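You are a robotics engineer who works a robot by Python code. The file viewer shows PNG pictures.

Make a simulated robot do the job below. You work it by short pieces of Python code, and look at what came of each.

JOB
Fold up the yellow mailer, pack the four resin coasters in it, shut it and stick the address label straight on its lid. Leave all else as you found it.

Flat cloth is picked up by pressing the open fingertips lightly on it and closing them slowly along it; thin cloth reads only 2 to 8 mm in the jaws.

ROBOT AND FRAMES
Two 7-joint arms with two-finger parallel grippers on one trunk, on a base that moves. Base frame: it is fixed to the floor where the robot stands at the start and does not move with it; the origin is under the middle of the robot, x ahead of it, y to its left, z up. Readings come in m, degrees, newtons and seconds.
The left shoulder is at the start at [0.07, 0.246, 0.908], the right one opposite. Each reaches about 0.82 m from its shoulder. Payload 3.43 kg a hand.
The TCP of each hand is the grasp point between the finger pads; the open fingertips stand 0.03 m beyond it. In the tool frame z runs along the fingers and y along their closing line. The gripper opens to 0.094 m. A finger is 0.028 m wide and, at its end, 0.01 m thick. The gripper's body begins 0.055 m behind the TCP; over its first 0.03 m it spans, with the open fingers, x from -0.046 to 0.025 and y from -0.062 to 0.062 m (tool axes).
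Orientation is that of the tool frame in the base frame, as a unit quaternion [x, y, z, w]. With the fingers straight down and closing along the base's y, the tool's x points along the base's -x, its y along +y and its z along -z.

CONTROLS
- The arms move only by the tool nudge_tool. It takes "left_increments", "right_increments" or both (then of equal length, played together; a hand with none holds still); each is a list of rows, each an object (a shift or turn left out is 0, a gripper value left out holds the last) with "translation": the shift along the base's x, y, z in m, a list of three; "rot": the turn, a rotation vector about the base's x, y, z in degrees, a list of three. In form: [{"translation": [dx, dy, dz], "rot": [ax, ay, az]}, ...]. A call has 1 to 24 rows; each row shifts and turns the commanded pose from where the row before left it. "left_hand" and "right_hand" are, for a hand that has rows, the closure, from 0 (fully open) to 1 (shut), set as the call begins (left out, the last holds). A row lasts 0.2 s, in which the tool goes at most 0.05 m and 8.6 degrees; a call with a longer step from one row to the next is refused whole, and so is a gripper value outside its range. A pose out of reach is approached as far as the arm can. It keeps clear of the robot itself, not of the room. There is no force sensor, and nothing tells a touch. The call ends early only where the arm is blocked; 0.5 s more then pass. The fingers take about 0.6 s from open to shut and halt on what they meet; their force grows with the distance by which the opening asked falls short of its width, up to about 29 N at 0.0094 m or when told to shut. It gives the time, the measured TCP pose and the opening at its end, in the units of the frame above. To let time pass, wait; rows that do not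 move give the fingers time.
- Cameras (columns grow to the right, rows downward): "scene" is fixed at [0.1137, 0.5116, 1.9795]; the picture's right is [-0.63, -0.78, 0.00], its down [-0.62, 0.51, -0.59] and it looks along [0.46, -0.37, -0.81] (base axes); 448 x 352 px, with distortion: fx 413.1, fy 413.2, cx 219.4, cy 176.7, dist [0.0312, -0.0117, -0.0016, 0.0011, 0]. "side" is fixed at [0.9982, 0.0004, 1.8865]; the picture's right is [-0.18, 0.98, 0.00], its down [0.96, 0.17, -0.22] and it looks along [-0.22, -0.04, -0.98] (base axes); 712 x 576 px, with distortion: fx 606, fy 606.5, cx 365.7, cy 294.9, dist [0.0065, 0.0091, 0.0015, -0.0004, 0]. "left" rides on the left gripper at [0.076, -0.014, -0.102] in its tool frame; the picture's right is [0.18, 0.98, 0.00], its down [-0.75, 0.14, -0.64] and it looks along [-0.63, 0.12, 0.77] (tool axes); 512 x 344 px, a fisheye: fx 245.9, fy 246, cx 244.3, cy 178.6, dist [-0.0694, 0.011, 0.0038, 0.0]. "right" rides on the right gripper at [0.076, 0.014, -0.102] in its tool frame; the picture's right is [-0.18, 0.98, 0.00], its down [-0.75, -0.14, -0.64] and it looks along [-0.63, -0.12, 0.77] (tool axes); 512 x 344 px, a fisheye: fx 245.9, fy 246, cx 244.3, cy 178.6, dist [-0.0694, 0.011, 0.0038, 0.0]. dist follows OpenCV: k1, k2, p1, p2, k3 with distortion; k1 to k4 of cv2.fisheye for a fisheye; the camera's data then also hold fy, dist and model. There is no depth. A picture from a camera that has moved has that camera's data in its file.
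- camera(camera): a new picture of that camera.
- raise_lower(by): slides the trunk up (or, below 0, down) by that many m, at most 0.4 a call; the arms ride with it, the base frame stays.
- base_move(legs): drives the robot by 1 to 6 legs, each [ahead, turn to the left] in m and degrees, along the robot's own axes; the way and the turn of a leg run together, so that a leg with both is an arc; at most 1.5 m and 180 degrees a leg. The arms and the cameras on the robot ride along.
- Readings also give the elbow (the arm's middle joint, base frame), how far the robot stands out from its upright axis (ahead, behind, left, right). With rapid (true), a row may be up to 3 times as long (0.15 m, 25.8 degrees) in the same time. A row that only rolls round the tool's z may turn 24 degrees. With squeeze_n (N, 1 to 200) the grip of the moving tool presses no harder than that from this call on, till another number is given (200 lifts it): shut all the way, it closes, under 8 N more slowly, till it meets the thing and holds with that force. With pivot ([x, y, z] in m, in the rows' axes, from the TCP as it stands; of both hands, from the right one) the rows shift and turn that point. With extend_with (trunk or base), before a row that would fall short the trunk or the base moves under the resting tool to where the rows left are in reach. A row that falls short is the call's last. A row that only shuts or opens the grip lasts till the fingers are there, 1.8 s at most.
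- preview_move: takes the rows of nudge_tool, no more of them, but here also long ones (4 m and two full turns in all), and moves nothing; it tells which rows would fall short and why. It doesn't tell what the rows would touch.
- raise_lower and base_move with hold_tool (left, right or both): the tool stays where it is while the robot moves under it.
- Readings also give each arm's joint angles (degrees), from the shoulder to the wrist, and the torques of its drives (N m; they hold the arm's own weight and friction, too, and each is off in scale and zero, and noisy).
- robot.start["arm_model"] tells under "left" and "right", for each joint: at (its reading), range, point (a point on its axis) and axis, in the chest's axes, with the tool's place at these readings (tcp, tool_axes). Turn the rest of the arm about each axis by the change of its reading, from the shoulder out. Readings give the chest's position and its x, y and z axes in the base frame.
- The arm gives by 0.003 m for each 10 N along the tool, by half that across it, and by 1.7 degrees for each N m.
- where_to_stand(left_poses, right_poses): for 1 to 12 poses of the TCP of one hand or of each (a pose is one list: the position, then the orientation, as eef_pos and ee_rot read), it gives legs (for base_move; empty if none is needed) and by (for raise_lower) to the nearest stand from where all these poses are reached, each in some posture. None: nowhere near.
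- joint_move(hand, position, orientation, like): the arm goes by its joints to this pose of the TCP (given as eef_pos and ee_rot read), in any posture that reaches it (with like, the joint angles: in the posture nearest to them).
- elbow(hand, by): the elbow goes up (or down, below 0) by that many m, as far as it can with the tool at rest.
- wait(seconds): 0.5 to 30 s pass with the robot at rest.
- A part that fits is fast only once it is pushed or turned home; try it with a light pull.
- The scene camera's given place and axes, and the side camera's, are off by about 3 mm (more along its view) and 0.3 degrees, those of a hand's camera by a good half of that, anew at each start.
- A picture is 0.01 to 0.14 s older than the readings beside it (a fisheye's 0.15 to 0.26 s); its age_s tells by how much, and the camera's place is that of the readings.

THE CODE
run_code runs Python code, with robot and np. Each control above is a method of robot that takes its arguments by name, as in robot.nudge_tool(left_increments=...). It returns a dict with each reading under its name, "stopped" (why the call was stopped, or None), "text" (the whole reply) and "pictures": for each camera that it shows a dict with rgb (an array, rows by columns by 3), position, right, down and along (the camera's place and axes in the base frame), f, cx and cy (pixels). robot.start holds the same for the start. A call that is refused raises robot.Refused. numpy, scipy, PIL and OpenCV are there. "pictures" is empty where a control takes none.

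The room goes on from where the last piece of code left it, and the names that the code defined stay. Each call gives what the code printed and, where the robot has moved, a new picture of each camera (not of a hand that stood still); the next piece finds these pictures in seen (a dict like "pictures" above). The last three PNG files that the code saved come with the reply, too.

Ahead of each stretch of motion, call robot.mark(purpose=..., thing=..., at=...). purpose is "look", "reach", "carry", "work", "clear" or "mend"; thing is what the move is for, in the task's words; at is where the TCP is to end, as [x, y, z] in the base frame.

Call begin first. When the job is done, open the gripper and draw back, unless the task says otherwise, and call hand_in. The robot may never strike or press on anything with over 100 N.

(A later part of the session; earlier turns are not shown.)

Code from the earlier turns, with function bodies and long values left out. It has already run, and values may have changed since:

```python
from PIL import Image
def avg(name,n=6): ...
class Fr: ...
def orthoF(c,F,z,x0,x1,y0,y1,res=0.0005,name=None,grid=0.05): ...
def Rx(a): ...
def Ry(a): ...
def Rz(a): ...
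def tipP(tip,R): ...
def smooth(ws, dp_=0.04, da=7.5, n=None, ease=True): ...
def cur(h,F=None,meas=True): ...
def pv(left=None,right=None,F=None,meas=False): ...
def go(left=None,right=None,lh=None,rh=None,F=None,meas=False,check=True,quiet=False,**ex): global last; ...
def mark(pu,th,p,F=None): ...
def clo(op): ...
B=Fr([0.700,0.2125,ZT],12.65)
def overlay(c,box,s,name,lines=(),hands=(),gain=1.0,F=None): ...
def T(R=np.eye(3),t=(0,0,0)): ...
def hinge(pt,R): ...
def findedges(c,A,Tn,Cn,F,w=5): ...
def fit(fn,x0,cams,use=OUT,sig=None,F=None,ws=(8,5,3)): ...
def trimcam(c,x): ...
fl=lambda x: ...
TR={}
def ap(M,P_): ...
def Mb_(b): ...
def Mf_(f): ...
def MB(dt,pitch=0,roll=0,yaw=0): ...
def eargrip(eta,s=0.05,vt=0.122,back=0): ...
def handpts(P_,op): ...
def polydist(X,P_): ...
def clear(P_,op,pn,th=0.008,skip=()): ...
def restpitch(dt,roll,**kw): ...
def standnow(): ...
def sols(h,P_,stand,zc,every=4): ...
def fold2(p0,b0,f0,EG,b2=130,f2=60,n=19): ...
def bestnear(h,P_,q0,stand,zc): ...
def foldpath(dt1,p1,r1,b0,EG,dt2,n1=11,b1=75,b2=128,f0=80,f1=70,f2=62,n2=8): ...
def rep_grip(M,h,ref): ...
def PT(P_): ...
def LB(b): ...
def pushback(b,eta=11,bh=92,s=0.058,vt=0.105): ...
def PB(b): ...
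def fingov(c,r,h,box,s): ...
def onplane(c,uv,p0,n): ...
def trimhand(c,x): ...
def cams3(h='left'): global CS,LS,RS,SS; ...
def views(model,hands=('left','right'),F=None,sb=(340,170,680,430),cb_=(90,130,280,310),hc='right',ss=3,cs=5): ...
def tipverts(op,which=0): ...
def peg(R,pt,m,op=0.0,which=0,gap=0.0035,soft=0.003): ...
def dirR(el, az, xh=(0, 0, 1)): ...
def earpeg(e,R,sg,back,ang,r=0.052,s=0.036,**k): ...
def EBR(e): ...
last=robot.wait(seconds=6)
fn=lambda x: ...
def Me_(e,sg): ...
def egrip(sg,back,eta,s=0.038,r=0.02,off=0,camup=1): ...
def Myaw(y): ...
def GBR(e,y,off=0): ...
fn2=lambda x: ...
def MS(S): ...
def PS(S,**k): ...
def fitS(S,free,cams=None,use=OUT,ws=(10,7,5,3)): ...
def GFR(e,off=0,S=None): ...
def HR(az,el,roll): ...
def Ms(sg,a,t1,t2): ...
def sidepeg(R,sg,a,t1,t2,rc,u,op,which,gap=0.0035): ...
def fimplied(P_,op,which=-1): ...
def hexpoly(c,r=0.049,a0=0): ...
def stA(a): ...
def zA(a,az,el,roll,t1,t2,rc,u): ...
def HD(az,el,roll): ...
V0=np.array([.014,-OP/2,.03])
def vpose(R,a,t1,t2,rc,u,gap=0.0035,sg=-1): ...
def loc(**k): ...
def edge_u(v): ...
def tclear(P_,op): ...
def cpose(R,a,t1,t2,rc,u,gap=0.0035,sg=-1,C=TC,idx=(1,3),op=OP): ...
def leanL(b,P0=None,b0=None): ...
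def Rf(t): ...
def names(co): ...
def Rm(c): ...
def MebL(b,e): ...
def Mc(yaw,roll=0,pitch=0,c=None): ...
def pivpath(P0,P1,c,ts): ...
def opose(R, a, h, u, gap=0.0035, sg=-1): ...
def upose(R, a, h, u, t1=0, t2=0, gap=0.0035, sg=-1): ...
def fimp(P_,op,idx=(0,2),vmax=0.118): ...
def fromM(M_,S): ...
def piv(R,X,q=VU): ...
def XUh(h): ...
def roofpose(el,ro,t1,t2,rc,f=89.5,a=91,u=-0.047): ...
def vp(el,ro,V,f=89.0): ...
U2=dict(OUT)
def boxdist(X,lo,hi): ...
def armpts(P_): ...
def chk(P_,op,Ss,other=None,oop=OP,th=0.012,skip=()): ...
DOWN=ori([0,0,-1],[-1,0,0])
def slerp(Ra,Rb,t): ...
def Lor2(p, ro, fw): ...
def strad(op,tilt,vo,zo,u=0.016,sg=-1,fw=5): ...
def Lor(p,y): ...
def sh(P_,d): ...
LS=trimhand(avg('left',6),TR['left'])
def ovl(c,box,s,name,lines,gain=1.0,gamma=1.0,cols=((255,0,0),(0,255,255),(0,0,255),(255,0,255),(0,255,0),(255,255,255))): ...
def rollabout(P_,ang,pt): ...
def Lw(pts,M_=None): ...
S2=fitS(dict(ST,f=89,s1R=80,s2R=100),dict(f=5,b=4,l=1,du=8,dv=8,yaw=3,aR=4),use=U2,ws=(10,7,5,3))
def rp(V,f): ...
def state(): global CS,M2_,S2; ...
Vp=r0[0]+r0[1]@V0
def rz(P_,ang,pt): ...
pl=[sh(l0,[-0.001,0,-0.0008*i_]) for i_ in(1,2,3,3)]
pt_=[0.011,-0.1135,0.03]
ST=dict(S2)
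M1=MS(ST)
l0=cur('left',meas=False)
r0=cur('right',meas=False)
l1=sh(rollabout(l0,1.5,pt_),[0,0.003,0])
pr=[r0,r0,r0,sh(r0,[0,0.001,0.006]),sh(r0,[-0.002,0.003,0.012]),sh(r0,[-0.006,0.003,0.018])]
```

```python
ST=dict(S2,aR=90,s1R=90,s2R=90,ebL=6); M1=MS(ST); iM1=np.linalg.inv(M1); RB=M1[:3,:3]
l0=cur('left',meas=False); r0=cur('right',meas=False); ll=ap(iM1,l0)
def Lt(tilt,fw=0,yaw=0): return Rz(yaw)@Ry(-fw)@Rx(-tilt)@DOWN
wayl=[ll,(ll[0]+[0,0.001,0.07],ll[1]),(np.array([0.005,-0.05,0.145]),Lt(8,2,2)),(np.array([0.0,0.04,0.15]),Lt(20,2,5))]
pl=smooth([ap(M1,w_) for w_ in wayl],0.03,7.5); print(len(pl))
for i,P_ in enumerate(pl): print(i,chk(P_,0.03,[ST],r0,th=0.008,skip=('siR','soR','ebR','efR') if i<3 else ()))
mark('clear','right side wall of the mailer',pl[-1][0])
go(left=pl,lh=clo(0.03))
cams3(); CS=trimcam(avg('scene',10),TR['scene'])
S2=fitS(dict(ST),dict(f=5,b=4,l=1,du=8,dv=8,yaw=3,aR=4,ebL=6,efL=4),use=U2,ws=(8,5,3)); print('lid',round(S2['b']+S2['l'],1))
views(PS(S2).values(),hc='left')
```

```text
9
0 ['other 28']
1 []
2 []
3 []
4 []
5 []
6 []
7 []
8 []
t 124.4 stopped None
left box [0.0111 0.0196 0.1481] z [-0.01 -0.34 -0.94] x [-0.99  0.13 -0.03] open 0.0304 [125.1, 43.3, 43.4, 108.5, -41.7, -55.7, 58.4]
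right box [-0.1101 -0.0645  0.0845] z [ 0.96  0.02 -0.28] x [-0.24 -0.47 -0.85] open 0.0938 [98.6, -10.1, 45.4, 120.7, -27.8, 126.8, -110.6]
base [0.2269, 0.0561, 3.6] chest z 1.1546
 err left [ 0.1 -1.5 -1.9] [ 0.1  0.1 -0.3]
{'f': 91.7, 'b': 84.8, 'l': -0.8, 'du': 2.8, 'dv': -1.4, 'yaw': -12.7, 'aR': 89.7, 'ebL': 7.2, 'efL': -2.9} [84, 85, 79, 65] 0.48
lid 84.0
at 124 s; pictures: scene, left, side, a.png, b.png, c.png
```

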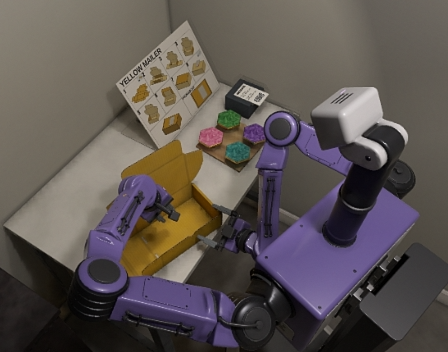

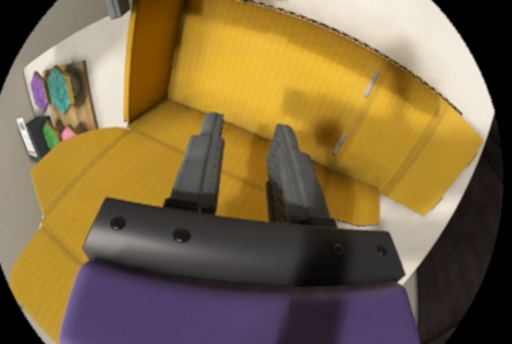

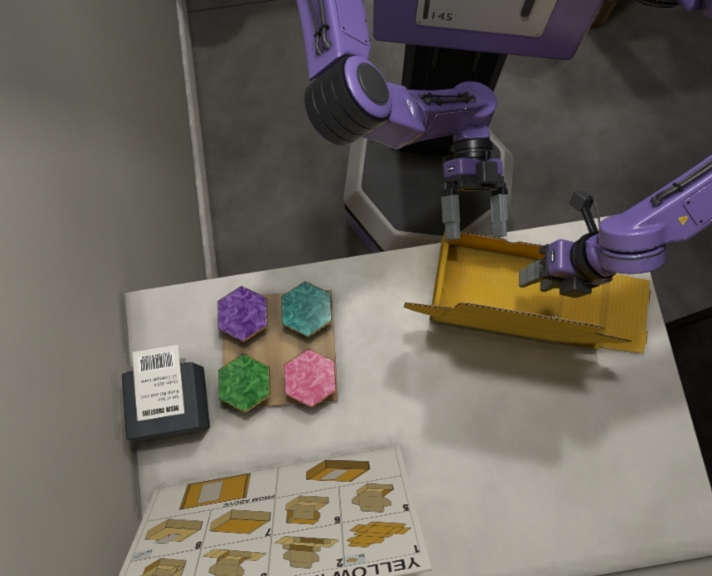

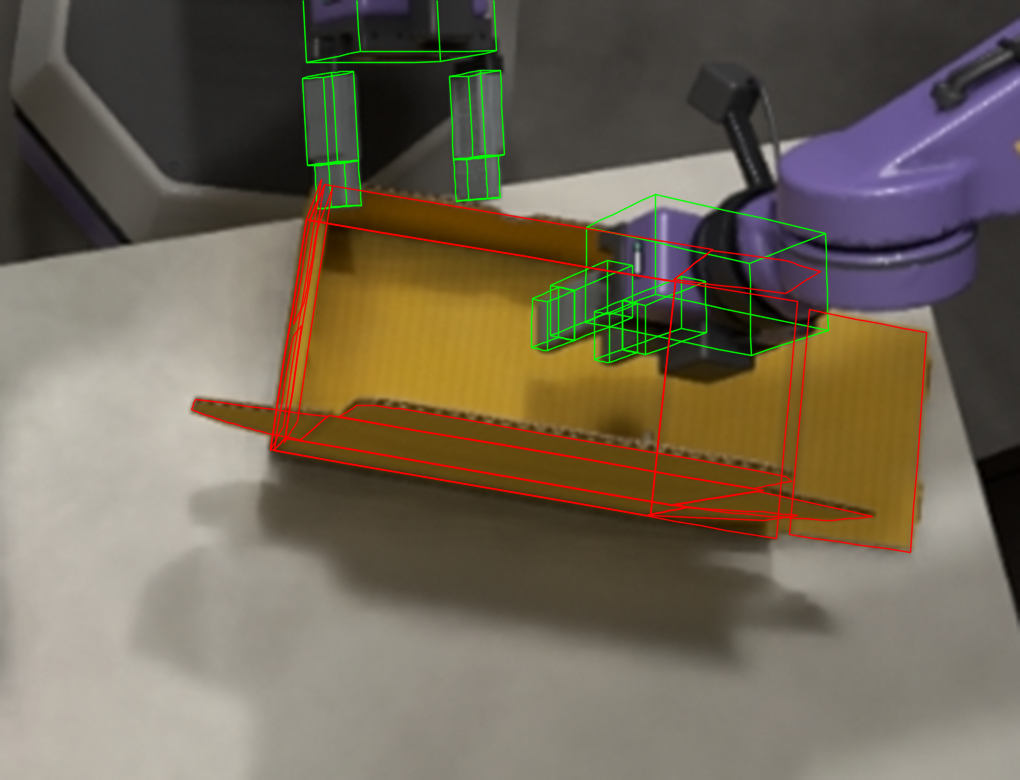

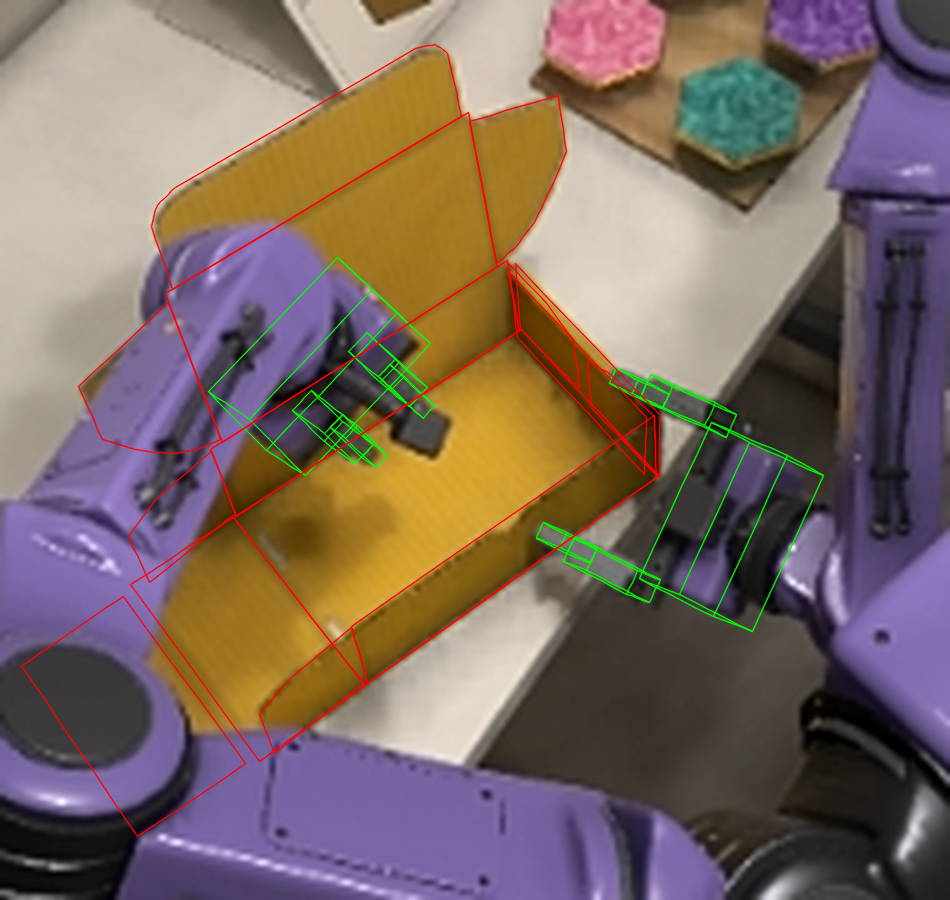

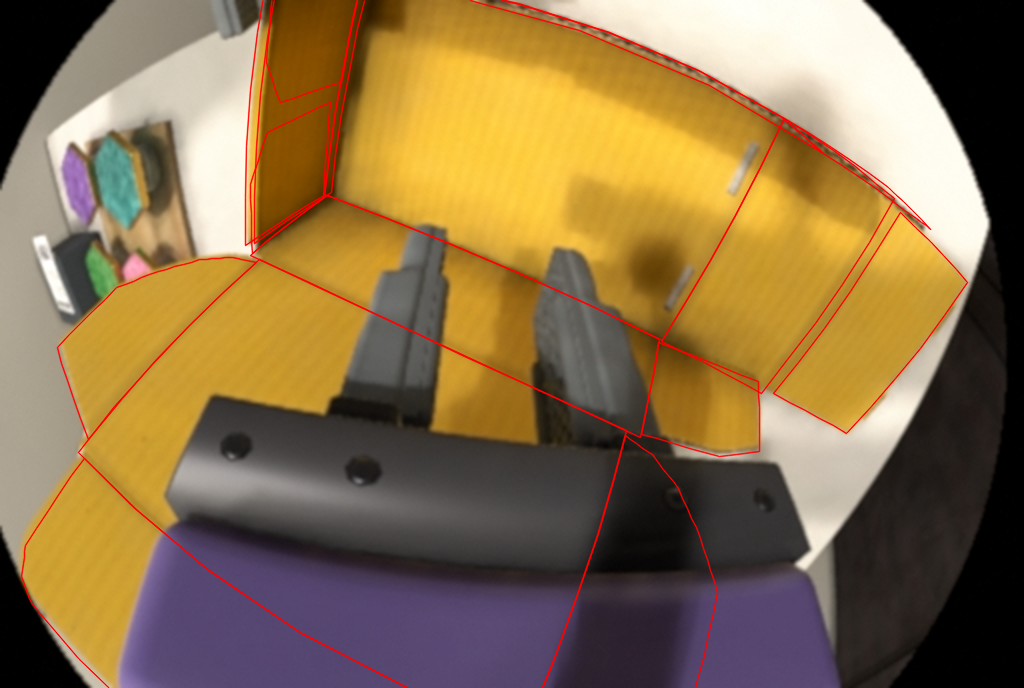

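```python
ST=dict(S2,f=90.5,efL=0,l=-1.2,b=85.2); M1=MS(ST); iM1=np.linalg.inv(M1); RB=M1[:3,:3]
l0=cur('left',meas=False); r0=cur('right',meas=False); rl=ap(iM1,r0)
def Fw(fw,tilt=0,yaw=0): return Rz(yaw)@Ry(-fw)@Rx(-tilt)@DOWN
gR=tipP([-0.004,-0.113,0.04],Fw(35))
wayr=[rl,(rl[0]+[-0.004,-0.012,0.03],slerp(rl[1],gR[1],0.35)),(gR[0]+[-0.022,0,0.062],slerp(rl[1],gR[1],0.9)),(gR[0]+[-0.012,0,0.035],gR[1]),gR]
pr=smooth([ap(M1,w_) for w_ in wayr],0.022,7.5); n=len(pr)
MT=T(Rz(3),[0.0,-0.065,0]); STT=fromM(MT,ST)
lw=ap(MT,tipP([0.055,0.245,0.085],Lt(42)))
pl=smooth([l0,(np.array([0.012,0.12,0.15]),Lt(32,0,-2)),lw],0.03,7.5,n=n)
for i,(P_,Q_) in enumerate(zip(pr,pl)): print(i,chk(P_,0.04 if i>1 else 0.07,[ST],Q_,0.02,th=0.007),chk(Q_,0.0,[ST],th=0.015))
print(pv(left=pl,right=pr))
im=orthoF(LS,Fr(B.w(M1[:3,3]),B.a+ST['yaw']),0.003,-0.09,0.09,0.08,0.29,0.00025,'a.png',grid=0.01*0)
Image.fromarray(im).save('a.png')
for v_ in(0.11,0.116,0.192,0.1995,0.272): 
    c_x=int(round((0.29-v_)/0.00025)); im[:20,c_x]=(255,0,0); im[-20:,c_x]=(255,0,0); im[340:380,c_x]=(255,0,0)
Image.fromarray(im).save('a.png')
```

```text
0 [] []
1 [] []
2 [] []
3 [] []
4 [] []
5 [] []
6 [] []
7 [] []
8 [] []
9 [] []
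10 [] []
every row is in reach
at 124 s; pictures: scene, side, a.png
```

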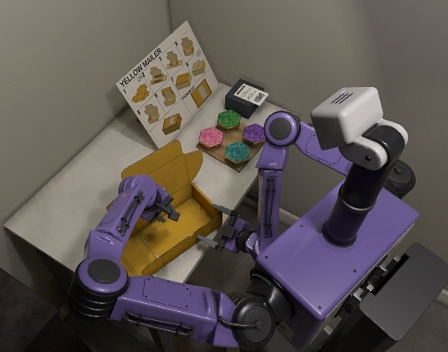

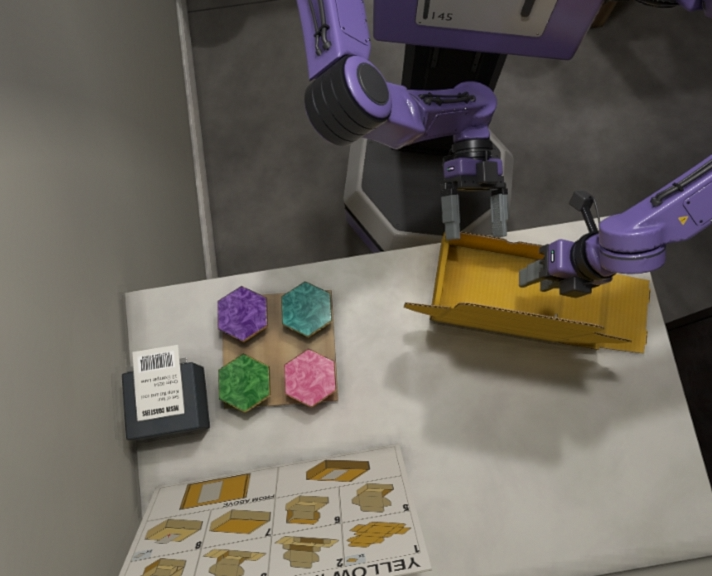

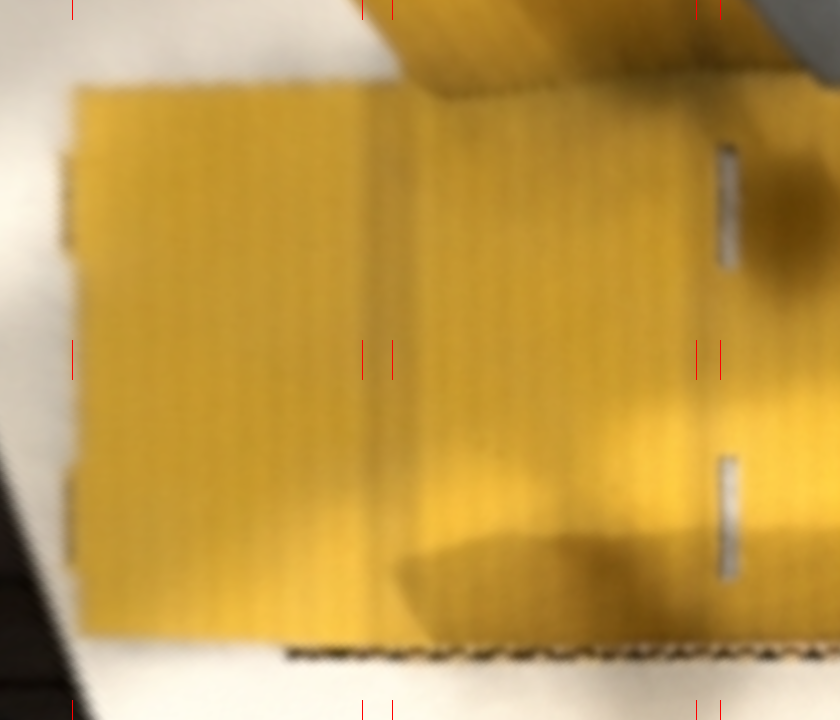

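```python
mark('reach','right side wall of the mailer',pr[-1][0])
go(left=pl,right=pr,lh=1.0,rh=clo(0.04),squeeze_n=200)
r0=cur('right',meas=False)
rT=ap(MT@iM1,r0)
pr=[r0,r0]+smooth([r0,rT],0.016,3)
mark('carry','mailer',rT[0])
go(right=pr,rh=1.0,squeeze_n=20)
cams3()
S2=fitS(dict(STT),dict(f=3,b=4,l=1,du=8,dv=8,yaw=3,ebL=6,efL=4),use=U2,ws=(8,5,3)); print('lid',round(S2['b']+S2['l'],1))
views(PS(S2).values(),hc='left')
```

```text
t 127.2 stopped None
left box [0.0402 0.2039 0.1086] z [ 0.03 -0.67 -0.75] x [-1.   -0.05  0.  ] open 0.0 [117.6, 76.1, 41.4, 97.1, -22.9, -63.6, 23.3]
right box [-0.0461 -0.1236  0.0641] z [ 0.56 -0.12 -0.82] x [-0.8   0.18 -0.57] open 0.0403 [77.0, 21.7, 79.0, 112.7, 5.4, 103.6, -111.3]
base [0.2269, 0.0561, 3.6] chest z 1.1539
 err left [-0.8  1.3  1.3] [ 0.2  0.1 -0.3]
 err right [-1.5 -0.2 -0.5] [0.3 0.1 0.4]
t 130.2 stopped None
left box [0.0401 0.2043 0.1087] z [ 0.03 -0.67 -0.75] x [-1.   -0.05  0.  ] open 0.0 [117.6, 76.1, 41.4, 97.0, -23.0, -63.7, 23.4]
right box [-0.014  -0.1792  0.0651] z [ 0.57  0.03 -0.82] x [-0.82 -0.04 -0.57] open 0.0135 [75.7, 36.6, 81.8, 115.2, 14.1, 82.5, -125.7]
base [0.2269, 0.0561, 3.6] chest z 1.1536
 err right [ 1.3 -0.2  0.5] [0.2 0.2 0.2]
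{'f': 90.8, 'b': 86.5, 'l': -1.7, 'du': 2.1, 'dv': -69.3, 'yaw': 3.4, 'ebL': 7.9, 'efL': 0.4} [73, 146, 77, 44] 0.45
lid 84.8
at 130 s; pictures: scene, right, left, side, a.png, b.png, c.png
```

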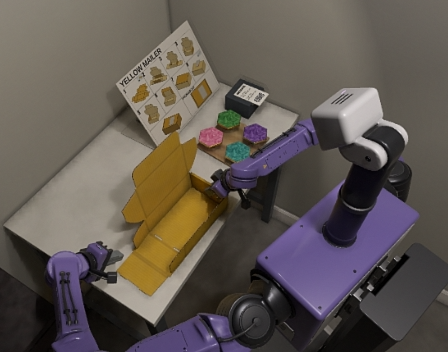

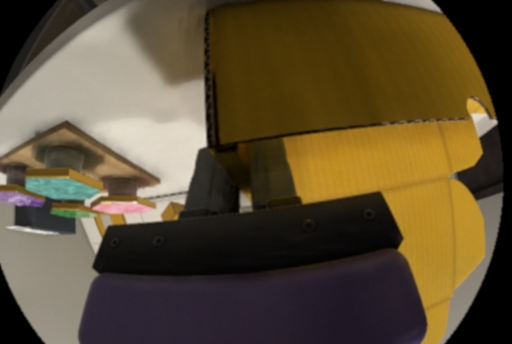

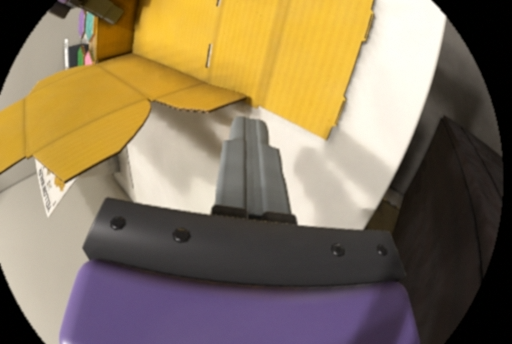

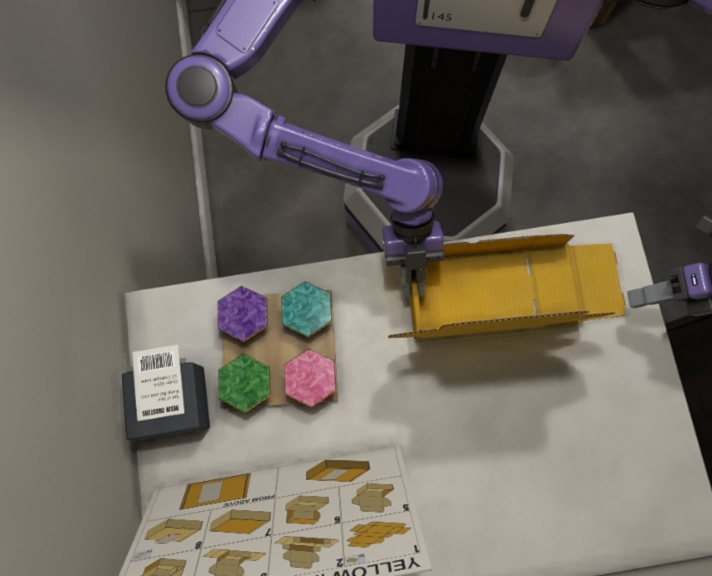

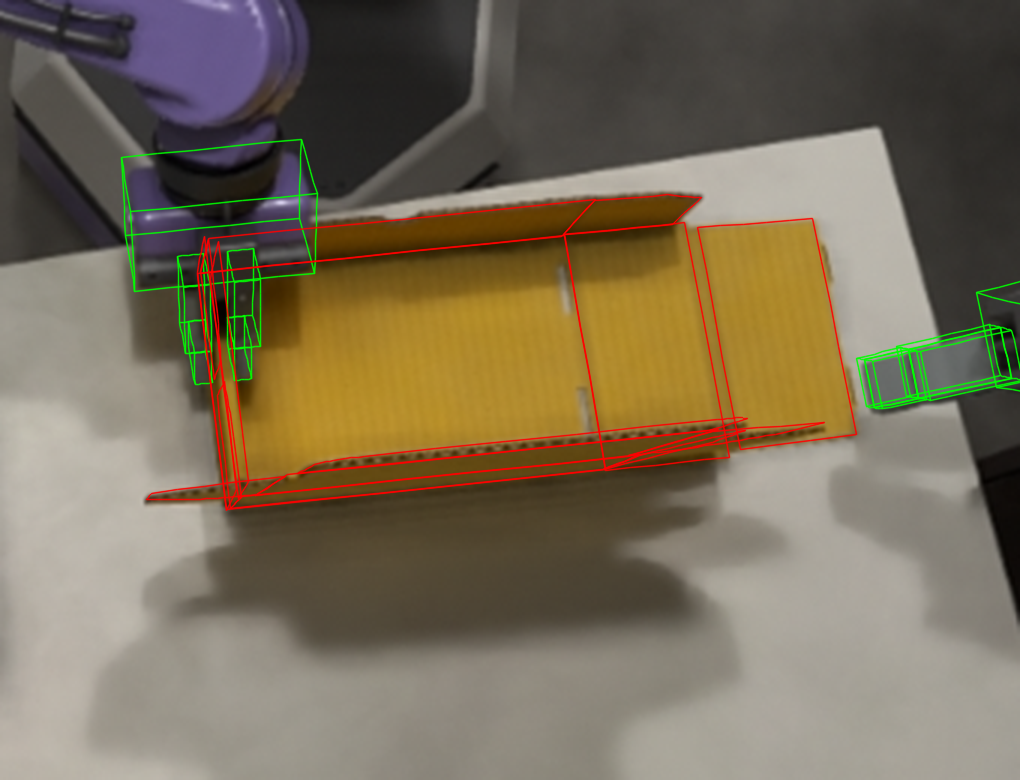

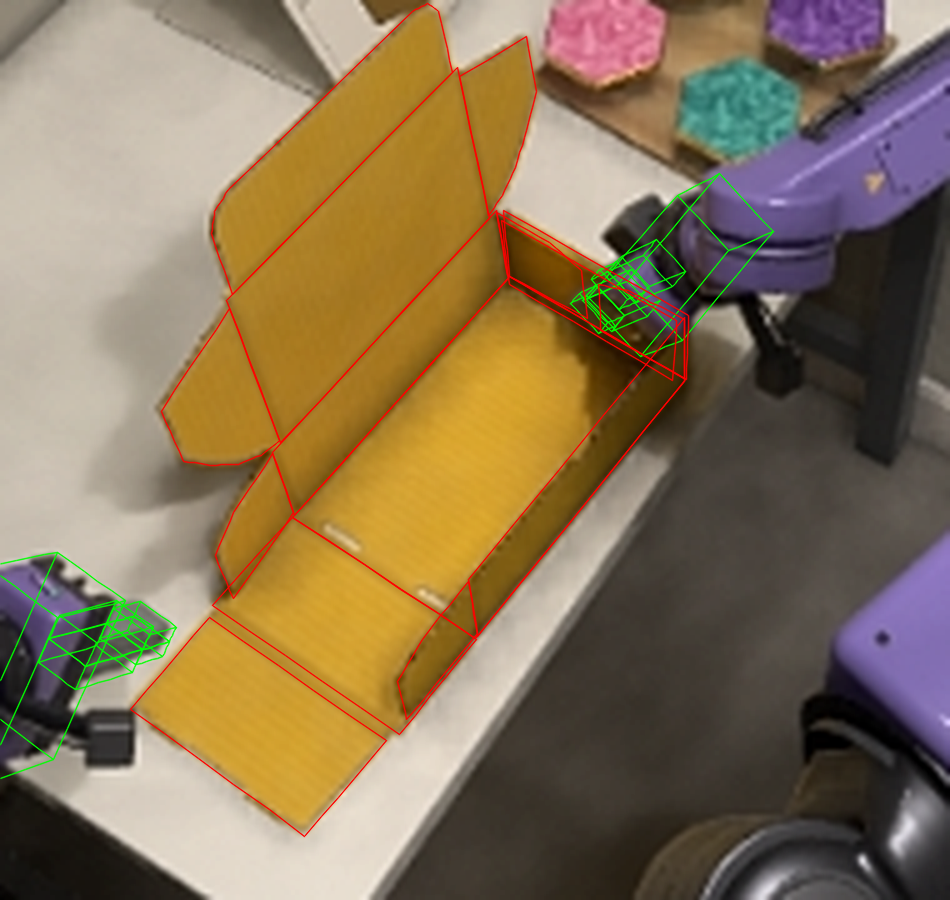

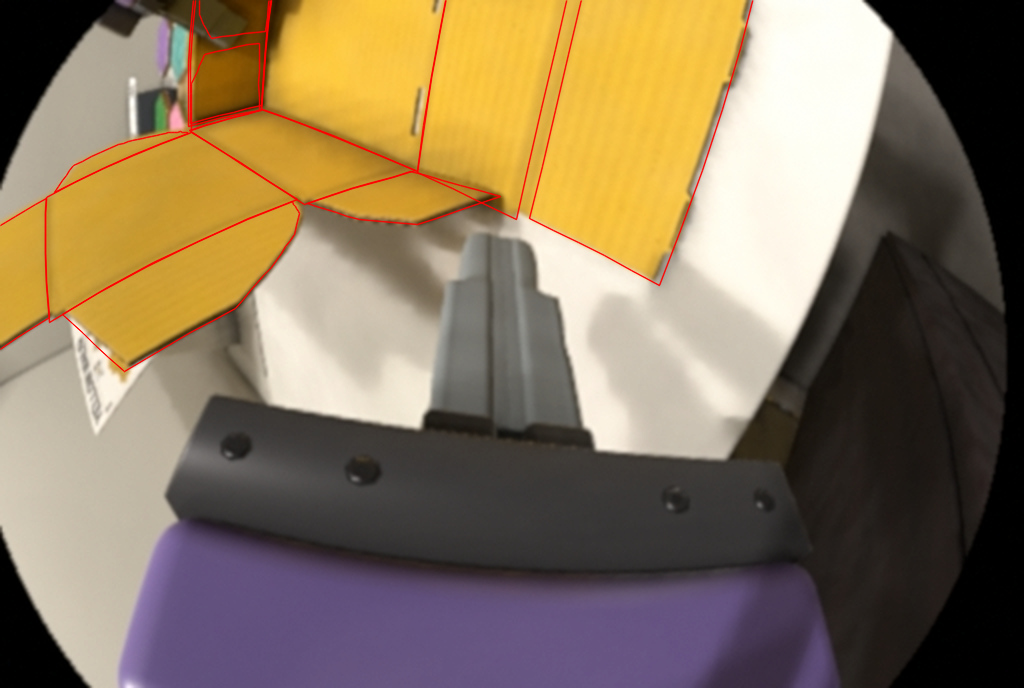

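```python
ST=dict(S2,b=86,l=-1.2); M1=MS(ST); iM1=np.linalg.inv(M1); RB=M1[:3,:3]
l0=cur('left',meas=False); r0=cur('right',meas=False); ll=ap(iM1,l0)
RL=Lt(43)
def epg(e,back,**k): return earpeg(e,RL,1,back,ST['b'] if back else ST['f'],r=k.pop('r',0.05),s=k.pop('s',0.042),**k)
def tipc(P_): return P_[0]+0.03*P_[1][:,2]
Wb=[ll,tipP([0.098,0.205,0.058],RL),epg(7,1,gap=0.008),epg(25,1),epg(50,1),epg(75,1),epg(100,1),epg(116,1),epg(128,1)]
pb1=smooth([ap(M1,w_) for w_ in Wb],0.02,7)
Wf=[Wb[-1],tipP([0.005,0.135,0.045],RL),tipP([-0.035,0.195,0.06],RL),tipP([-0.085,0.205,0.058],RL),epg(0,0,gap=0.008),epg(25,0),epg(50,0),epg(75,0),epg(100,0),epg(116,0),epg(128,0)]
pf1=smooth([ap(M1,w_) for w_ in Wf],0.022,7)
We=[Wf[-1],tipP([-0.018,0.15,0.045],RL),tipP([-0.005,0.23,0.04],Lt(50))]
pe1=smooth([ap(M1,w_) for w_ in We],0.03,7)
print(len(pb1),len(pf1),len(pe1))
for P_ in pb1: print(tipc(ap(iM1,P_)).round(3),chk(P_,0.0,[ST],r0,0.014,th=0.01,skip=('ebL',)))
for P_ in pf1+pe1: print(tipc(ap(iM1,P_)).round(3),chk(P_,0.0,[dict(ST,ebL=65)],r0,0.014,th=0.008))
print(pv(left=pb1),pv(left=[pb1[-1]]+pf1) if False else '')
```

```text
13 17 6
[0.066 0.24  0.081] []
[0.081 0.231 0.074] []
[0.094 0.218 0.066] []
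[0.098 0.203 0.057] []
[0.097 0.186 0.049] []
[0.094 0.169 0.041] []
[0.076 0.167 0.039] []
[0.059 0.159 0.039] ['body/dL 10']
[0.047 0.145 0.04 ] []
[0.034 0.132 0.04 ] []
[0.019 0.12  0.04 ] []
[0.017 0.101 0.04 ] []
[0.022 0.093 0.04 ] []
[0.017 0.107 0.041] ['fin+/ebL -1', 'fin-/ebL 1', 'tip+/ebL 4']
[0.009 0.127 0.044] ['fin+/ebL -1', 'fin-/ebL -1', 'tip+/ebL -1', 'tip-/ebL -1']
[-0.     0.146  0.047] ['tip+/ebL 1', 'tip-/ebL 0']
[-0.009  0.165  0.052] []
[-0.02   0.182  0.057] []
[-0.036  0.195  0.06 ] []
[-0.057  0.2    0.06 ] []
[-0.078  0.204  0.059] []
[-0.09   0.193  0.054] ['tip-/efL 3']
[-0.095  0.173  0.048] ['tip+/efL 6', 'tip-/efL 6']
[-0.086  0.165  0.04 ] ['fin+/efL -0', 'fin-/efL -0', 'tip+/efL -0', 'tip-/efL -0']
[-0.065  0.165  0.037] ['fin+/efL -1', 'fin-/efL -1', 'tip+/efL -1', 'tip-/efL -1']
[-0.048  0.152  0.036] []
[-0.035  0.135  0.036] []
[-0.018  0.123  0.036] []
[-0.014  0.103  0.036] []
[-0.018  0.093  0.036] []
[-0.019  0.112  0.041] []
[-0.019  0.139  0.045] []
[-0.017  0.166  0.045] []
[-0.013  0.192  0.044] []
[-0.008  0.218  0.042] []
[-0.005  0.23   0.04 ] []
every row is in reach
at 130 s; pictures: scene, side
```

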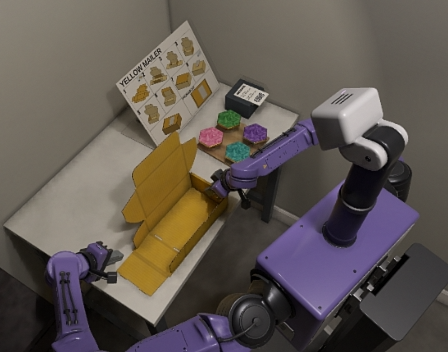

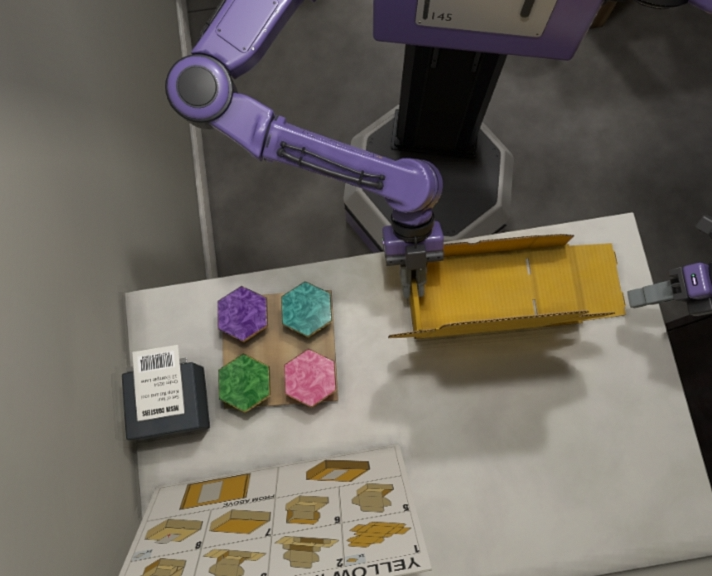

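```python
RL=Lt(46)
Wb=[ll,tipP([0.099,0.205,0.058],RL),epg(7,1,gap=0.008),epg(25,1),epg(50,1),epg(75,1),epg(100,1),epg(116,1),epg(128,1)]
pb1=smooth([ap(M1,w_) for w_ in Wb],0.018,7)
mark('work','back left ear of the mailer',pb1[-1][0])
go(left=pb1)
cams3()
S2=fitS(dict(ST),dict(f=3,b=4,l=1,du=4,dv=4,yaw=3,efL=4),use={k:v for k,v in U2.items() if k!='ebL'},ws=(8,5,3)); S2['ebL']=128
views(PS(S2).values(),hc='left')
```

```text
t 133.6 stopped None
left box [0.0167 0.0518 0.0607] z [ 0.04 -0.72 -0.7 ] x [-1.   -0.05 -0.  ] open 0.0 [108.8, 57.6, 40.6, 105.5, -20.6, -32.6, 16.3]
right box [-0.0134 -0.1788  0.0652] z [ 0.57  0.03 -0.82] x [-0.82 -0.04 -0.57] open 0.0135 [76.1, 36.7, 82.0, 115.4, 14.4, 82.9, -125.8]
base [0.2269, 0.0561, 3.6] chest z 1.1485
 err left [-0.3  1.3  0.3] [ 0.3 -0.2 -0.2]
{'f': 91.4, 'b': 85.5, 'l': -1.4, 'du': 1.3, 'dv': -69.8, 'yaw': 3.2, 'efL': 0.2} [76, 127, 53, 33] 0.38
at 134 s; pictures: scene, left, side, a.png, b.png, c.png
```

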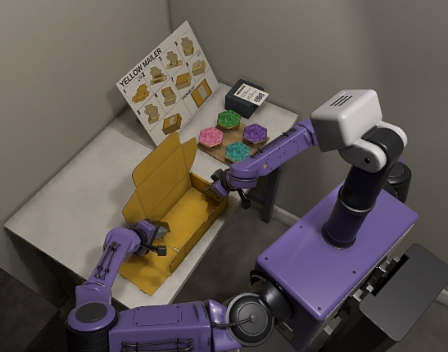

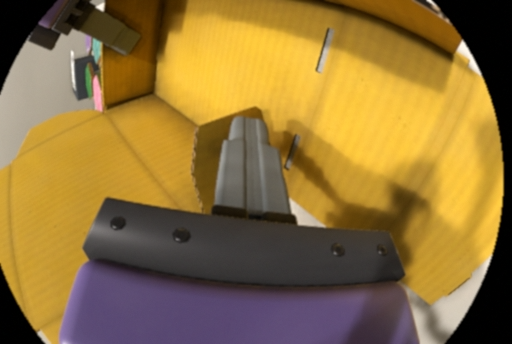

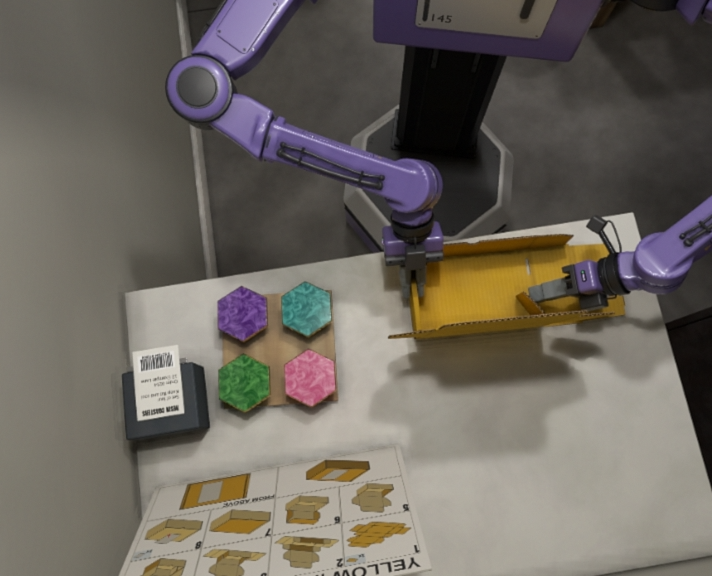

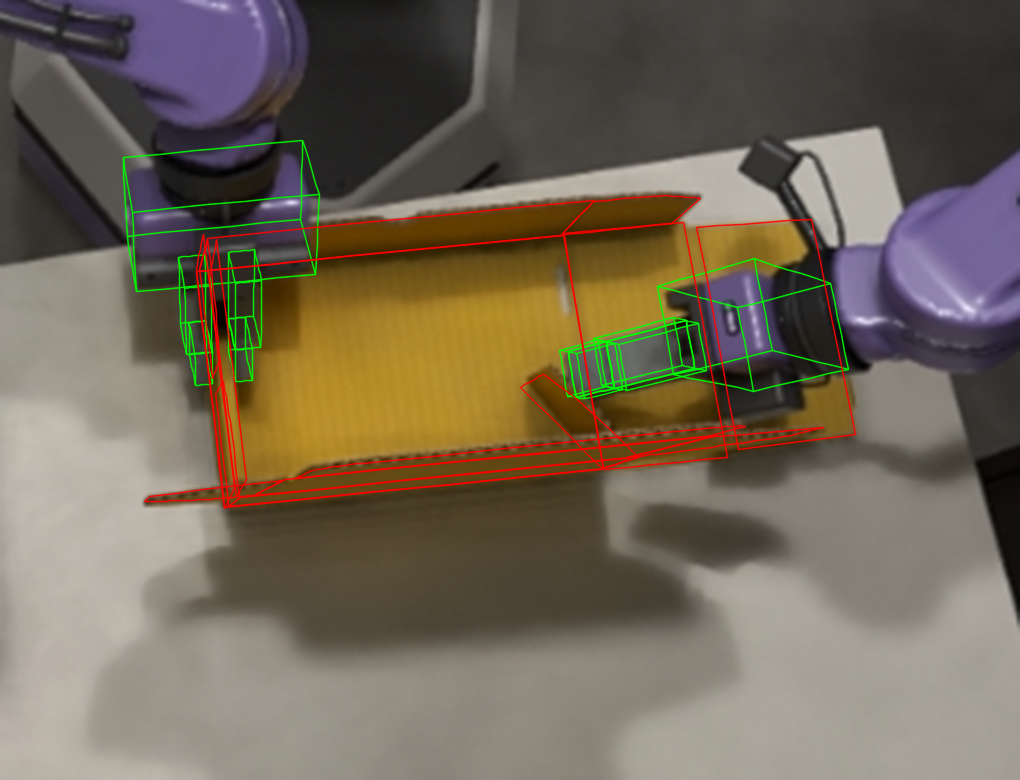

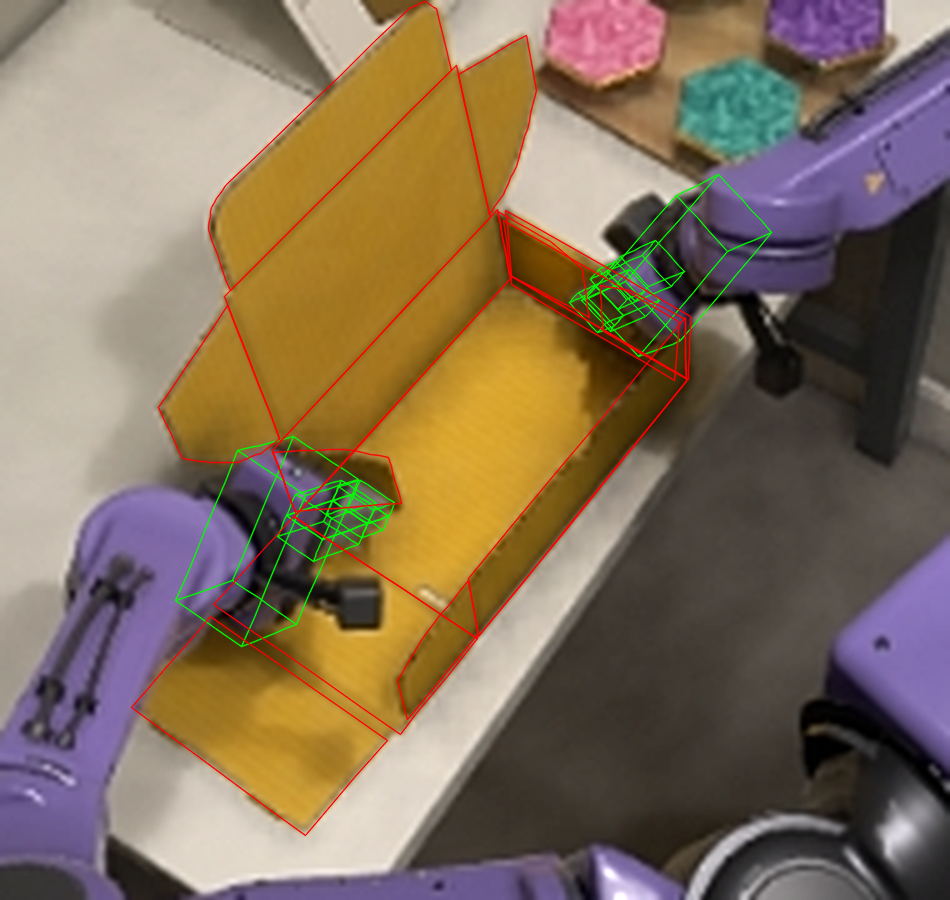

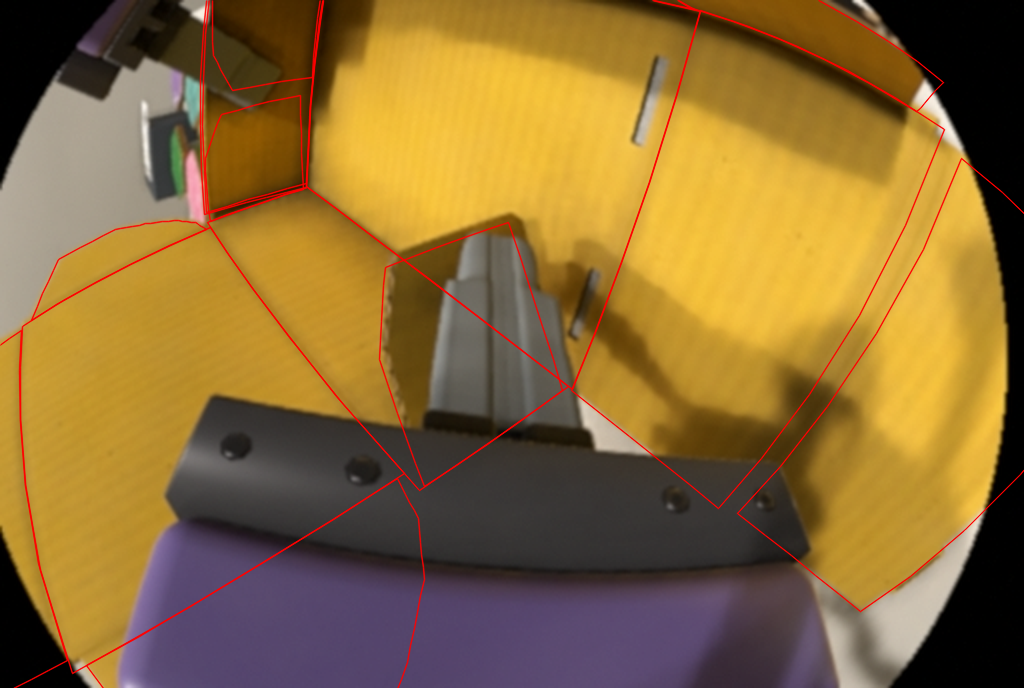

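```python
ST=dict(S2,f=91); M1=MS(ST); iM1=np.linalg.inv(M1); RB=M1[:3,:3]
l0=cur('left',meas=False); ll=ap(iM1,l0)
Wf=[ll,tipP([0.006,0.135,0.045],RL),tipP([-0.035,0.198,0.06],RL),tipP([-0.088,0.21,0.058],RL),tipP([-0.1,0.182,0.048],RL),epg(0,0,gap=0.006),epg(25,0),epg(50,0),epg(75,0),epg(100,0),epg(117,0),epg(130,0)]
pf1=smooth([ap(M1,w_) for w_ in Wf],0.02,7)
We=[Wf[-1],tipP([-0.016,0.15,0.045],RL),tipP([-0.005,0.235,0.04],Lt(52))]
pe1=smooth([ap(M1,w_) for w_ in We],0.03,7)
mark('work','front left ear of the mailer',pf1[-1][0])
go(left=pf1+[pf1[-1]],quiet=True)
LS=trimhand(avg('left',1),TR['left']); overlay(LS,(0,0,512,344),2,'d.png',list(PS(ST,efL=128,ebL=62).values()))
mark('reach','left side flap of the mailer',pe1[-1][0])
go(left=pe1)
cams3()
S2=fitS(dict(ST,efL=63,ebL=61),dict(f=3,b=4,l=1,du=4,dv=4,yaw=3),use={k:v for k,v in U2.items() if k not in('ebL','efL')},ws=(8,5,3))
overlay(SS,(340,170,680,430),3,'a.png',list(PS(S2).values())); overlay(LS,(0,0,512,344),2,'c.png',list(PS(S2).values()))
```

```text
t 139.9 stopped None
left box [-0.0203  0.1923  0.0603] z [ 0.04 -0.79 -0.62] x [-1.   -0.05 -0.  ] open 0.0 [115.8, 83.8, 32.7, 104.4, -16.1, -54.3, 4.8]
right box [-0.0136 -0.1785  0.0652] z [ 0.57  0.03 -0.82] x [-0.82 -0.04 -0.57] open 0.0135 [74.9, 36.6, 82.4, 114.9, 13.6, 82.7, -126.0]
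base [0.227, 0.0561, 3.6] chest z 1.1542
 err left [-2.1  0.   1.8] [ 0.2 -0.1 -0. ]
{'f': 87.5, 'b': 87.7, 'l': -4.3, 'du': 3.1, 'dv': -71.0, 'yaw': 3.2} [69, 131, 92, 29] 0.48
at 140 s; pictures: scene, left, side, d.png, a.png, c.png
```

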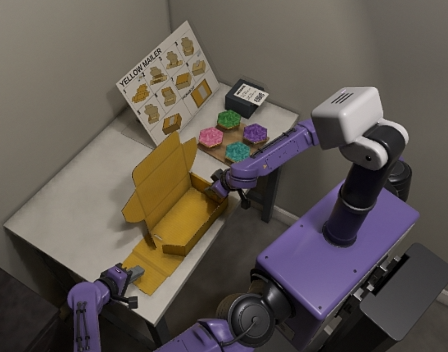

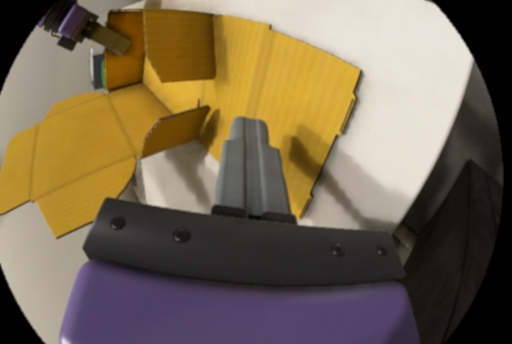

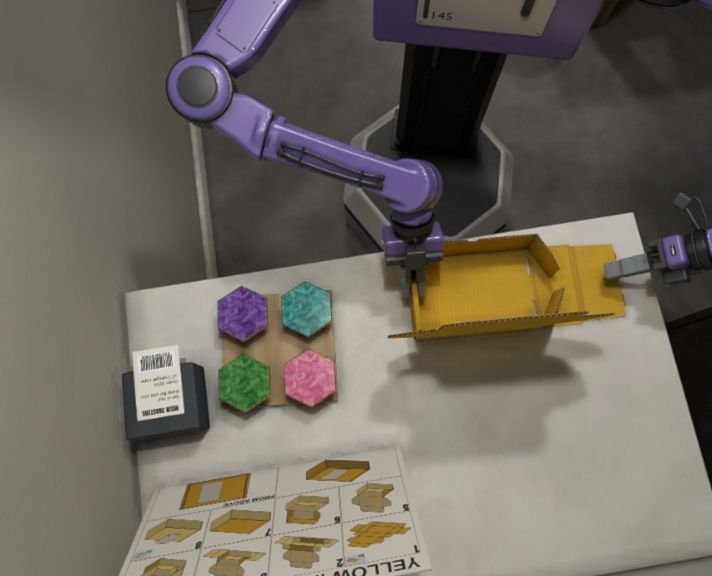

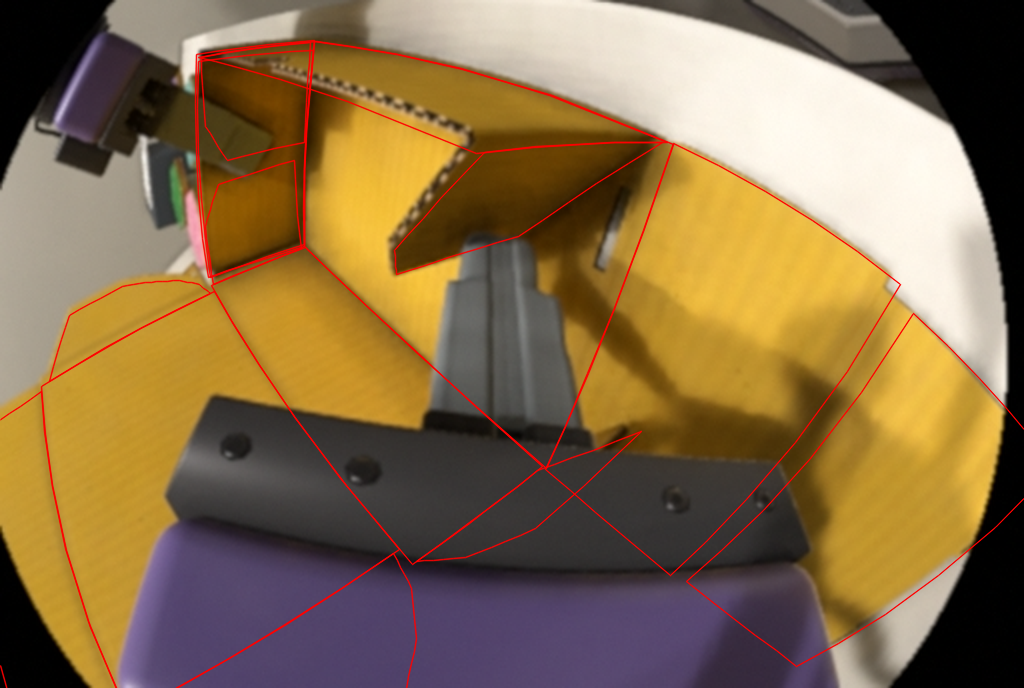

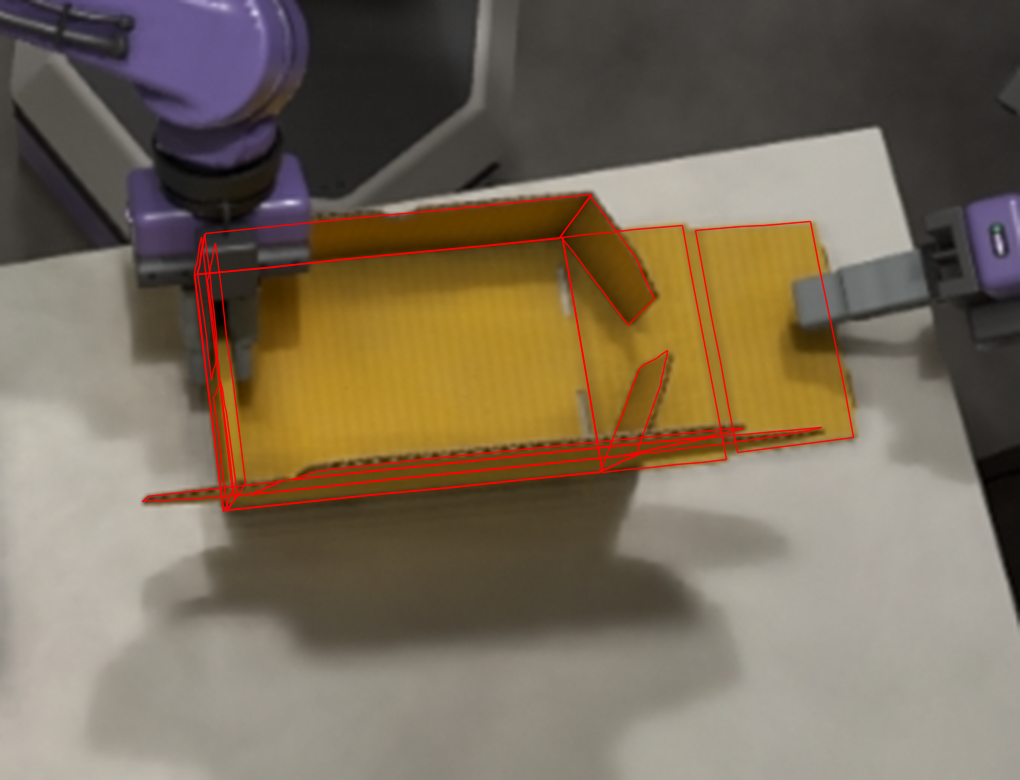

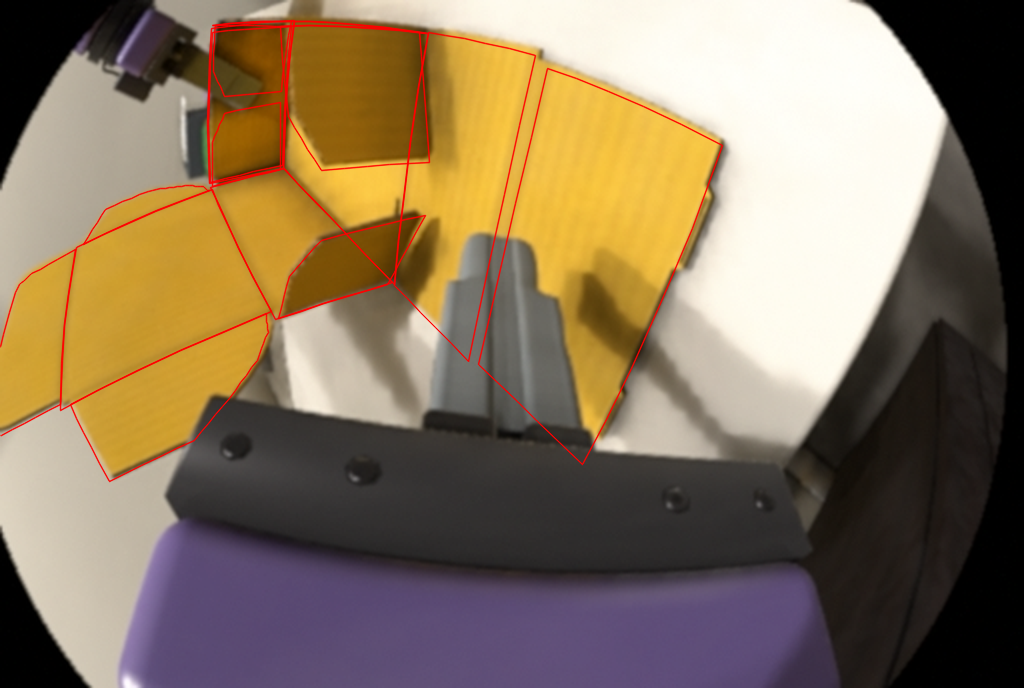

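```python
ST=dict(S2,f=88,b=86,l=-2,efL=62,ebL=61,du=2.4,dv=-70.3); M1=MS(ST); iM1=np.linalg.inv(M1); RB=M1[:3,:3]
l0=cur('left',meas=False); r0=cur('right',meas=False); ll=ap(iM1,l0); rl=ap(iM1,r0)
pn=loc(roll=0,pitch=0,dz=0); print(pn['efL'].round(4)[:5],pn['ebL'].round(4)[:5])
gE=tipP([0.0145,0.114,0.036],Fw(40))
wayr=[rl,(rl[0]+[-0.006,0.0,0.05],rl[1]),(rl[0]+[-0.005,0.05,0.075],Fw(36)),(gE[0]+[-0.012,-0.045,0.078],Fw(39)),(gE[0]+[-0.008,0,0.05],gE[1]),gE]
pr=[r0]+smooth([ap(M1,w_) for w_ in wayr],0.03,7.5); n=len(pr)
lw=tipP([0.010,0.298,0.016],Lt(58))
pl=smooth([ap(M1,w_) for w_ in[ll,tipP([0.004,0.285,0.034],Lt(56)),lw]],0.02,7.5)
for i,P_ in enumerate(pr): print(i,tipc(ap(iM1,P_)).round(3),chk(P_,0.08,[ST],pl[min(i,len(pl)-1)],0.0,th=0.008))
for P_ in pl: print(chk(P_,0.0,[ST],th=0.008))
print(pv(left=pl,right=pr))
```

```text
[[-0.0746  0.114   0.005 ]
 [-0.0137  0.1464  0.0071]
 [-0.0156  0.1464  0.0611]
 [-0.0381  0.1347  0.0733]
 [-0.0771  0.114   0.075 ]] [[0.0747 0.114  0.005 ]
 [0.0145 0.1475 0.0092]
 [0.0183 0.1475 0.0631]
 [0.041  0.1353 0.0745]
 [0.0796 0.114  0.0748]]
0 [-0.007 -0.112  0.04 ] []
1 [-0.009 -0.112  0.06 ] []
2 [-0.012 -0.112  0.088] []
3 [-0.013 -0.093  0.107] []
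4 [-0.011 -0.066  0.115] []
5 [-0.009 -0.037  0.115] []
6 [-0.006 -0.009  0.115] []
7 [-0.003  0.019  0.115] []
8 [-0.     0.048  0.114] []
9 [0.003 0.076 0.113] []
10 [0.005 0.102 0.101] []
11 [0.007 0.114 0.078] []
12 [0.012 0.114 0.05 ] ['fin+/efL 6', 'tip+/ebL 5', 'tip+/efL 6']
13 [0.015 0.114 0.036] ['fin+/efL 6', 'tip+/ebL 5', 'tip+/efL 7']
[]
['cab 29']
['cab 20']
['cab 13']
['tip+/table 8', 'cab 11']
every row is in reach
at 140 s; pictures: scene, side
```

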